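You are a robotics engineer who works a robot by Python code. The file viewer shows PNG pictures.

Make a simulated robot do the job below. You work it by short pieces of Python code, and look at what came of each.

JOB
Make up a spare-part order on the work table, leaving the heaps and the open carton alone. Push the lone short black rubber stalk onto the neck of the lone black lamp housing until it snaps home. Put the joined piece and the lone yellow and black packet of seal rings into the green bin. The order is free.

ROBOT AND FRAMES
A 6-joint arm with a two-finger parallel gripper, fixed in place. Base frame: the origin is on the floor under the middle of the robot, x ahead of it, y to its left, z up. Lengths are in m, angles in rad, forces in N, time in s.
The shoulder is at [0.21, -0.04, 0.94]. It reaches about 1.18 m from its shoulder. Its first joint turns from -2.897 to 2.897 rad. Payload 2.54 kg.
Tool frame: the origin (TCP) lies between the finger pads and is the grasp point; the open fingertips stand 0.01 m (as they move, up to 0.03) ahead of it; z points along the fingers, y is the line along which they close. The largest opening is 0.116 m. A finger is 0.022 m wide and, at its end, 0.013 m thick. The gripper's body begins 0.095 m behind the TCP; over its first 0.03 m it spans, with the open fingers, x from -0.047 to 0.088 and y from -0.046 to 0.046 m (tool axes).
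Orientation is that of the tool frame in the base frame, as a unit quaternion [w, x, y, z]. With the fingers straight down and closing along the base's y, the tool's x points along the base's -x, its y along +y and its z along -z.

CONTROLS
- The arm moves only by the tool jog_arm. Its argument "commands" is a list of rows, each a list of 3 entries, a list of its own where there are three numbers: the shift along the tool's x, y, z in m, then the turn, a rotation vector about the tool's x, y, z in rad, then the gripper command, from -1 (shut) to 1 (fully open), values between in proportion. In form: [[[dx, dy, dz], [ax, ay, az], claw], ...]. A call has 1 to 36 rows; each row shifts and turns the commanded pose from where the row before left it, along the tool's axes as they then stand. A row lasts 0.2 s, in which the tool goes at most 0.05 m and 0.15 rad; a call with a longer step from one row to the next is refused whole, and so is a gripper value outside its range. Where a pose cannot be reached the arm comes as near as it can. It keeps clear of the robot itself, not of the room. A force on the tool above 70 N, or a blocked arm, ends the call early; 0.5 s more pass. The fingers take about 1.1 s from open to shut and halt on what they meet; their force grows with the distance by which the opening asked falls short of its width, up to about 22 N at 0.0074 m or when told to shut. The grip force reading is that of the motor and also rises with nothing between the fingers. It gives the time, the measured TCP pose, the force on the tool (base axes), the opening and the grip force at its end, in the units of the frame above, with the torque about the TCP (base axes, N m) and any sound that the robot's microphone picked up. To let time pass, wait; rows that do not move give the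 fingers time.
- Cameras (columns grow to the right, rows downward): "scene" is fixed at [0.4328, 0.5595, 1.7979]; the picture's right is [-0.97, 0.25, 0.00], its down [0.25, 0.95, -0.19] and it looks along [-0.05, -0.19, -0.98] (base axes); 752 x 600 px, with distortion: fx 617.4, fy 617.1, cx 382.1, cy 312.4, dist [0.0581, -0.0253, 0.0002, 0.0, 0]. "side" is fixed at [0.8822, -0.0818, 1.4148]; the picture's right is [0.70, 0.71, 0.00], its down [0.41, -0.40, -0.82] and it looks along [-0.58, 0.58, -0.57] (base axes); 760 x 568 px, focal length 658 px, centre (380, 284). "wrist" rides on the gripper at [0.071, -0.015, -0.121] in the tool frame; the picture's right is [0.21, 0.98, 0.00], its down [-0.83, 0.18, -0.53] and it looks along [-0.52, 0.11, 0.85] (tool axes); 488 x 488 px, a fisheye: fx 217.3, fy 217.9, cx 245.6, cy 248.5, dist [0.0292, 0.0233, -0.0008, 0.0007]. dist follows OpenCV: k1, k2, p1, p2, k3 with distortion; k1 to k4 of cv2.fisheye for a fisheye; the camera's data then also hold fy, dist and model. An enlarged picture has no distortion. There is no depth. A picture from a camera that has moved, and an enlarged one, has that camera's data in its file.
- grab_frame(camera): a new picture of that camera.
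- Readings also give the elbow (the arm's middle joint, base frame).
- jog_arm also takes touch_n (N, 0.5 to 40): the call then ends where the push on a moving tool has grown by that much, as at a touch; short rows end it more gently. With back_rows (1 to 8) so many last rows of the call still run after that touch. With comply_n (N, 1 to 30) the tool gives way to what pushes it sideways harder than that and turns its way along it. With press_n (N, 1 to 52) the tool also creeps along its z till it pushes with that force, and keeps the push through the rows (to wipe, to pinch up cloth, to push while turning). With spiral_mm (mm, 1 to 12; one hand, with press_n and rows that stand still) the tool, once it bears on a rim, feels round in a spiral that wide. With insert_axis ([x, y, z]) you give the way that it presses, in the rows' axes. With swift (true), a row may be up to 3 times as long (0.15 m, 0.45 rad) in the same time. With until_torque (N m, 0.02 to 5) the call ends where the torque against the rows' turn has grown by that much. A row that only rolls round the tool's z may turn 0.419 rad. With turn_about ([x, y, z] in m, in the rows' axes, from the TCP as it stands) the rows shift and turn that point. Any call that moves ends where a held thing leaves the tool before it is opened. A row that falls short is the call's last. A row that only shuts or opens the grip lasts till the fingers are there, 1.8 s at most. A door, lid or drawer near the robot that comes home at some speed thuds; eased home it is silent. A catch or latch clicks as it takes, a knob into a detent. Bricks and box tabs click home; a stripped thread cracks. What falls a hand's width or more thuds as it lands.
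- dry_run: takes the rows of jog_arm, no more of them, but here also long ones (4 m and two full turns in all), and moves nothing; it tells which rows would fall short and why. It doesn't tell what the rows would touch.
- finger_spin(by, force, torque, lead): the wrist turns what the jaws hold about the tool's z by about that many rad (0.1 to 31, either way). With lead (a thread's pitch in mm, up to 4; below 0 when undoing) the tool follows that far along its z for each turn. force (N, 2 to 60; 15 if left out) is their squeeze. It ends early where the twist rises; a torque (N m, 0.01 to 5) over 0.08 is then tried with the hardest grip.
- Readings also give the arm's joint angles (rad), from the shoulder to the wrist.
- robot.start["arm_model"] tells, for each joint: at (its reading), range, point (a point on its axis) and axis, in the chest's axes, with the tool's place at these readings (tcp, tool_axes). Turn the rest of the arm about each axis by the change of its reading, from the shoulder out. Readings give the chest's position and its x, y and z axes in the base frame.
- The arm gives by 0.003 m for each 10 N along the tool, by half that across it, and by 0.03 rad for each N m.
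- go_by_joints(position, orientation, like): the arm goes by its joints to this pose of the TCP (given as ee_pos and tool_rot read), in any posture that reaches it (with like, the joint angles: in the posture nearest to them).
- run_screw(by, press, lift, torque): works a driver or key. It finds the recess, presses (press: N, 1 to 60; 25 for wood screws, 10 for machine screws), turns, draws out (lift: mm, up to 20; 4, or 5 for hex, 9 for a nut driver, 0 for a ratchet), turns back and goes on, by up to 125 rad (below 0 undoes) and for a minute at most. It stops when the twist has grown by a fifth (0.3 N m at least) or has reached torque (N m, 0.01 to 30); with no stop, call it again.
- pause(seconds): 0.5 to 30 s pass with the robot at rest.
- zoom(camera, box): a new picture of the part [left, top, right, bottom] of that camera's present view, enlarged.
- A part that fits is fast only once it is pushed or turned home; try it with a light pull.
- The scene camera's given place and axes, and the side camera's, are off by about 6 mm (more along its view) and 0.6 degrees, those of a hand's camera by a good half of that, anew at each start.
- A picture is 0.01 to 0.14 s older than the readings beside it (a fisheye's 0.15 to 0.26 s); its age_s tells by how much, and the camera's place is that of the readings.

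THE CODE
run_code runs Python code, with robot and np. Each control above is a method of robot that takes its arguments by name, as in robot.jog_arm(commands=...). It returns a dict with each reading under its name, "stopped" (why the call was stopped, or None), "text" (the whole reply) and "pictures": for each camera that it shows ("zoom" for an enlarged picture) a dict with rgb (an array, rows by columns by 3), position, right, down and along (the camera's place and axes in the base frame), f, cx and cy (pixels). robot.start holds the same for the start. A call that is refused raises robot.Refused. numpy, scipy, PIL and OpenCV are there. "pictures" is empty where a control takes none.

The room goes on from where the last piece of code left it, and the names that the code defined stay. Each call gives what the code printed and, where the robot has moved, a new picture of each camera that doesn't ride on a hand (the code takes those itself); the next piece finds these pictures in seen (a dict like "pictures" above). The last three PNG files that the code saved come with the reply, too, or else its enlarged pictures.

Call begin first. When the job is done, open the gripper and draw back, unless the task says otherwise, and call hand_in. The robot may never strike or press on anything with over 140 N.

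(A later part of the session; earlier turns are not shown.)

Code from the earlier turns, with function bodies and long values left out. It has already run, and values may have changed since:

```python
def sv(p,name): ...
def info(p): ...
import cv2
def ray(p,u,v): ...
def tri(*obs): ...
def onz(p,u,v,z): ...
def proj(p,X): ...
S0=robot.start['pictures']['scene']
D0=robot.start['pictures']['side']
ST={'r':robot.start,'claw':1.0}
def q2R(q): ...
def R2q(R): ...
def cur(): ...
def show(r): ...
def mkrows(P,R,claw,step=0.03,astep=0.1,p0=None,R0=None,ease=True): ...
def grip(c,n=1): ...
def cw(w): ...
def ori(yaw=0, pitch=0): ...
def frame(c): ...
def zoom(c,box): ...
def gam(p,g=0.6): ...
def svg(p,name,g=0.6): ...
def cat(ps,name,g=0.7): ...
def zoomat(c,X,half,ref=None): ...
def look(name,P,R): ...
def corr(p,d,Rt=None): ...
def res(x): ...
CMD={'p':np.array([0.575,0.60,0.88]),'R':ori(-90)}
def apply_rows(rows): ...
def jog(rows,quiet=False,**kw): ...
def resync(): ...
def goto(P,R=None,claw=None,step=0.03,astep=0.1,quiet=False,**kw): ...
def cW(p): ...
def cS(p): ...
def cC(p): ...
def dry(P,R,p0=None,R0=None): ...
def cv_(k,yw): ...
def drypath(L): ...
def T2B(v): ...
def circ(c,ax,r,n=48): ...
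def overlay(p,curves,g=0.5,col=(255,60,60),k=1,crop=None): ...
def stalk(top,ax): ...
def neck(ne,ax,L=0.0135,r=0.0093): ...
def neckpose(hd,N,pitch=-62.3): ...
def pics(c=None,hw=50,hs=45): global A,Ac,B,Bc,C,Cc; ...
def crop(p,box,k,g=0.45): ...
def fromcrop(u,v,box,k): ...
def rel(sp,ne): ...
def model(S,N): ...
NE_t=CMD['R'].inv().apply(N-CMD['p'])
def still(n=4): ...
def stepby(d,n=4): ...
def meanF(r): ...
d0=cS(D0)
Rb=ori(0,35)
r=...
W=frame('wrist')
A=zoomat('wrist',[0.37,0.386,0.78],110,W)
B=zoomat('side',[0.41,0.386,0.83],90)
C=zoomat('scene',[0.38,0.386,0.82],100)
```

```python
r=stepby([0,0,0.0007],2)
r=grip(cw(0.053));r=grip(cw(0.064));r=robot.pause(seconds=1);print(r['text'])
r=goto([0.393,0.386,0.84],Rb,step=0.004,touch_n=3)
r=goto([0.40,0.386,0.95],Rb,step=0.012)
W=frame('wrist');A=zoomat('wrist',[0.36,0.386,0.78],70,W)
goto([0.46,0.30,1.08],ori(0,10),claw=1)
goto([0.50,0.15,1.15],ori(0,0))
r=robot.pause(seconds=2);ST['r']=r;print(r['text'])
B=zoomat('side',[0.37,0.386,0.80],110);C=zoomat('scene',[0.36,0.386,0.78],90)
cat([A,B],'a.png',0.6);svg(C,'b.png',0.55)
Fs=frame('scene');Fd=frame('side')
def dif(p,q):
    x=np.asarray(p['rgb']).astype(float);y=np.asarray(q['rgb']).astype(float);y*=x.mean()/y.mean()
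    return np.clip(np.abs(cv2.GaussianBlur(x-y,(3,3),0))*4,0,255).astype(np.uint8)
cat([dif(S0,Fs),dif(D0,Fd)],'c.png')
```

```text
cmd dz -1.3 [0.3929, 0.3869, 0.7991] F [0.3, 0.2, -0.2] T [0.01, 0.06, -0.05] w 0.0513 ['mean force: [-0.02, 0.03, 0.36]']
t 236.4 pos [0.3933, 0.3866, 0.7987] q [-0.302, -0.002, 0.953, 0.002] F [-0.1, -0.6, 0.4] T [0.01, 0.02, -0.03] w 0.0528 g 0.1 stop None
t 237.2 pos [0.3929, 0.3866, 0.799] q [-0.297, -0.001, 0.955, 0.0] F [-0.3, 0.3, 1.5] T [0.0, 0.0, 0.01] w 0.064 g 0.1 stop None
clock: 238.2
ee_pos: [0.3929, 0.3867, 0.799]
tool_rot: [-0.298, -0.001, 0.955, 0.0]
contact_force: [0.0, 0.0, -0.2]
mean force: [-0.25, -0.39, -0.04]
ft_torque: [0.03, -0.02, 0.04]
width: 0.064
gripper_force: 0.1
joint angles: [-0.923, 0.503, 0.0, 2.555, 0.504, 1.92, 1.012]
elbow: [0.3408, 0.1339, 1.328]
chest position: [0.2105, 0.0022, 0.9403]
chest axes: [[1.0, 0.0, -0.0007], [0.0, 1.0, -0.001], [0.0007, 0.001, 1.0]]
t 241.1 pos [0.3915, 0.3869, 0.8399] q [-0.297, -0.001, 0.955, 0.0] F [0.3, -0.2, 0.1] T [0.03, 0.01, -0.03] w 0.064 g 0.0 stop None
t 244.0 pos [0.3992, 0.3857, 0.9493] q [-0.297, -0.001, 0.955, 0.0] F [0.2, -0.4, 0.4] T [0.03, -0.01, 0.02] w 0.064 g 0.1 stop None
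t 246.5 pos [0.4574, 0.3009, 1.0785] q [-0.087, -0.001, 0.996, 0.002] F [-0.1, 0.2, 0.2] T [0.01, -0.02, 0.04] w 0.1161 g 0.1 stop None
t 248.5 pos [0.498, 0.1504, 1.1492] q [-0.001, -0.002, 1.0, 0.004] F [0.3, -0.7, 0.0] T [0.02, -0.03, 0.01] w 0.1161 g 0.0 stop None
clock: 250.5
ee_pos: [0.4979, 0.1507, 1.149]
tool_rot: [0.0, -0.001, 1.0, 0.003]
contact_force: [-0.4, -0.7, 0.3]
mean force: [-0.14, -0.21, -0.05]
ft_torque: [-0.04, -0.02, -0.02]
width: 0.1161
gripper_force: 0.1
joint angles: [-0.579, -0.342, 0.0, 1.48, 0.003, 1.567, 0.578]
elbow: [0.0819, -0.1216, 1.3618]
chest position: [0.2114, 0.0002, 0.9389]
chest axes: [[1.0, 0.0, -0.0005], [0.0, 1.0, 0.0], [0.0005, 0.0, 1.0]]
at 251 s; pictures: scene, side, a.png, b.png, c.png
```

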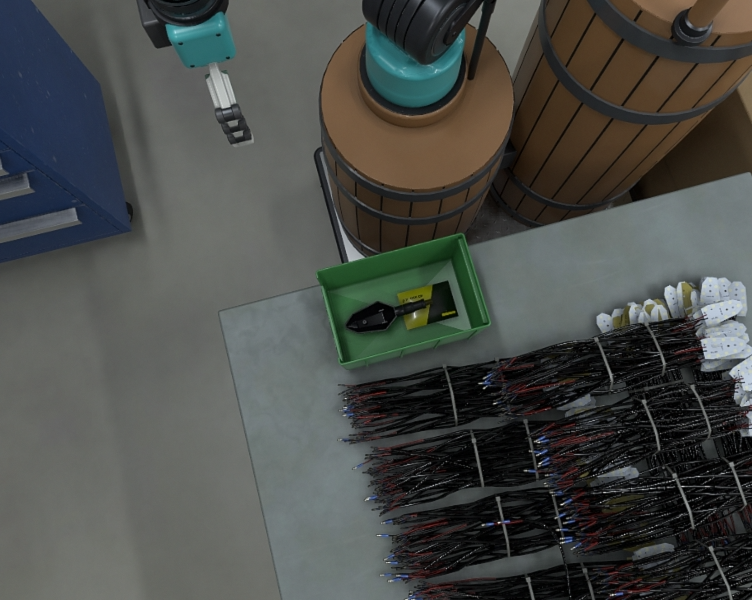

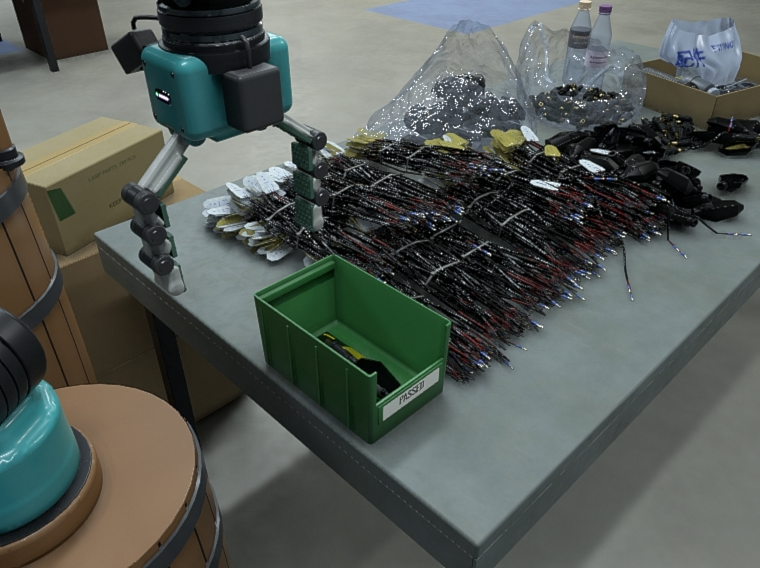

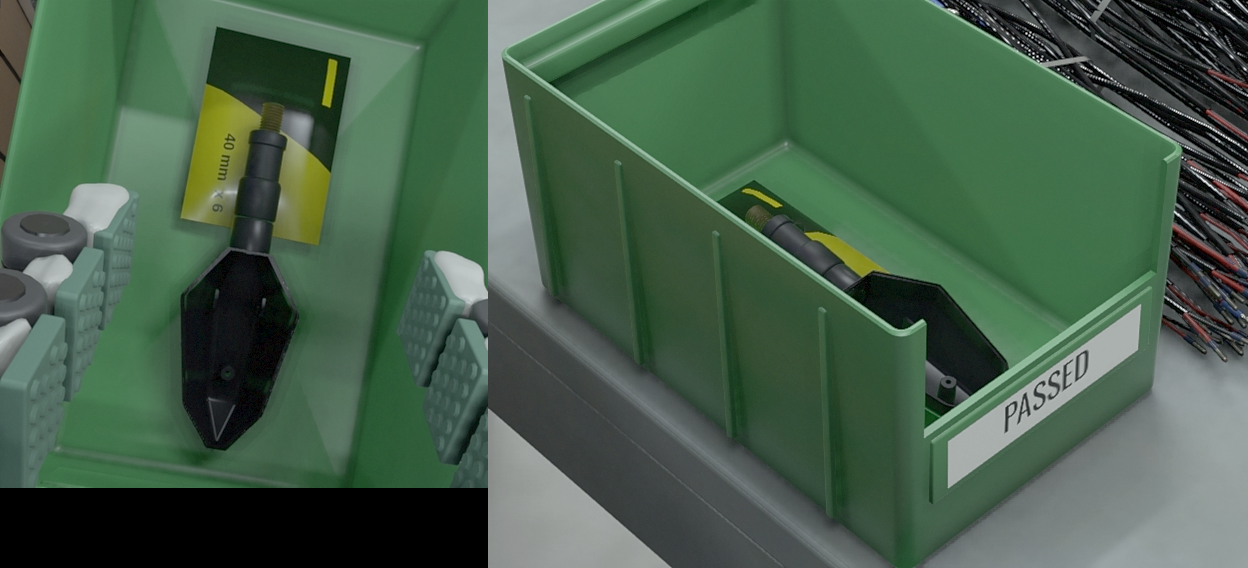

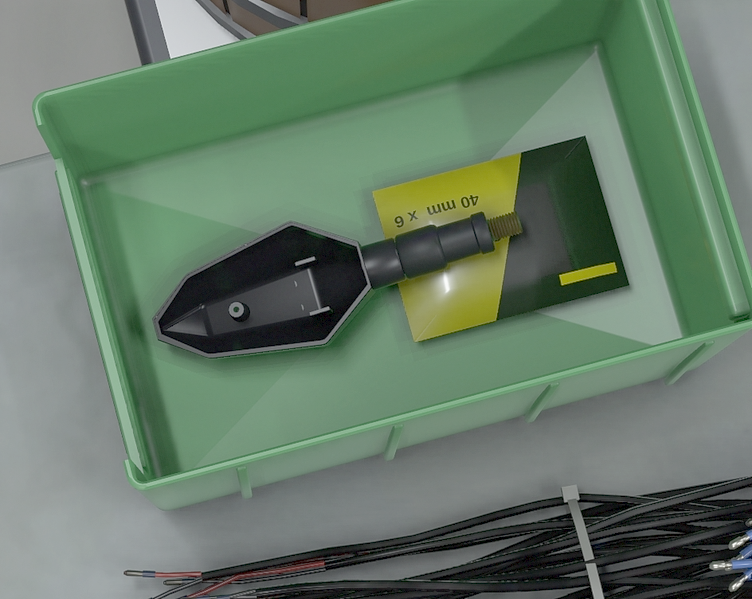

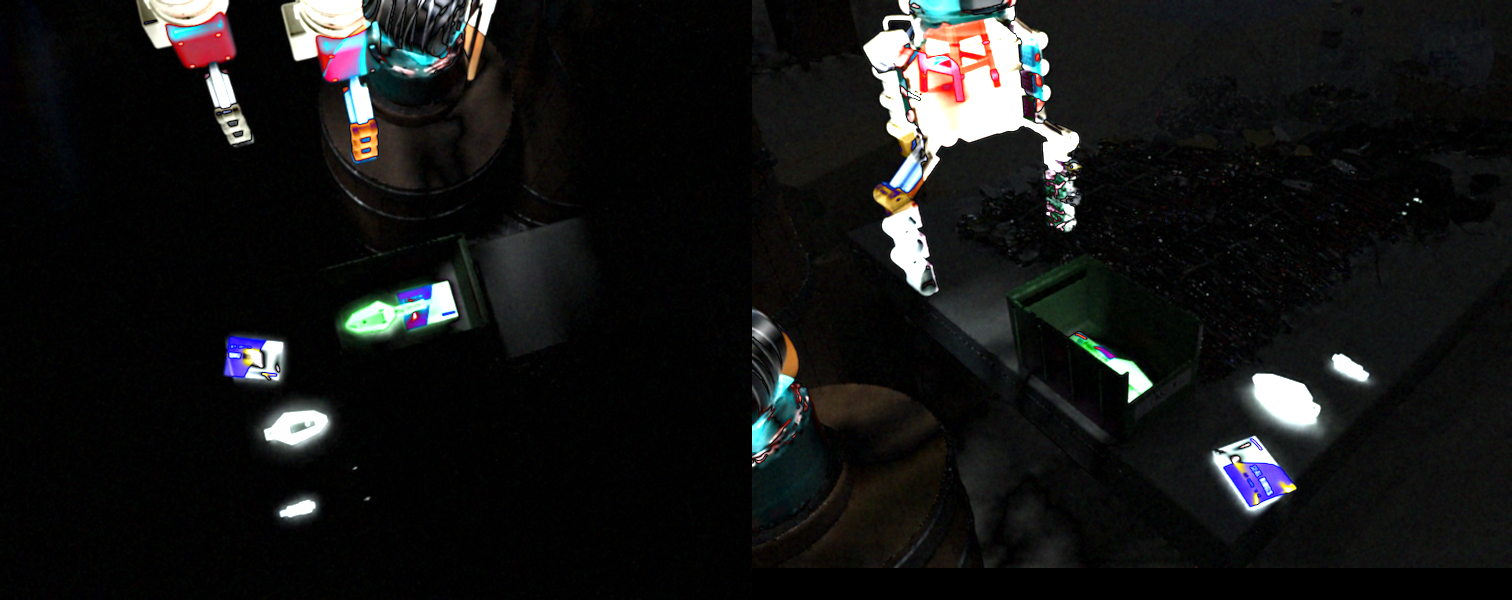

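Request:
hand_in()

```text
Handed in.
```

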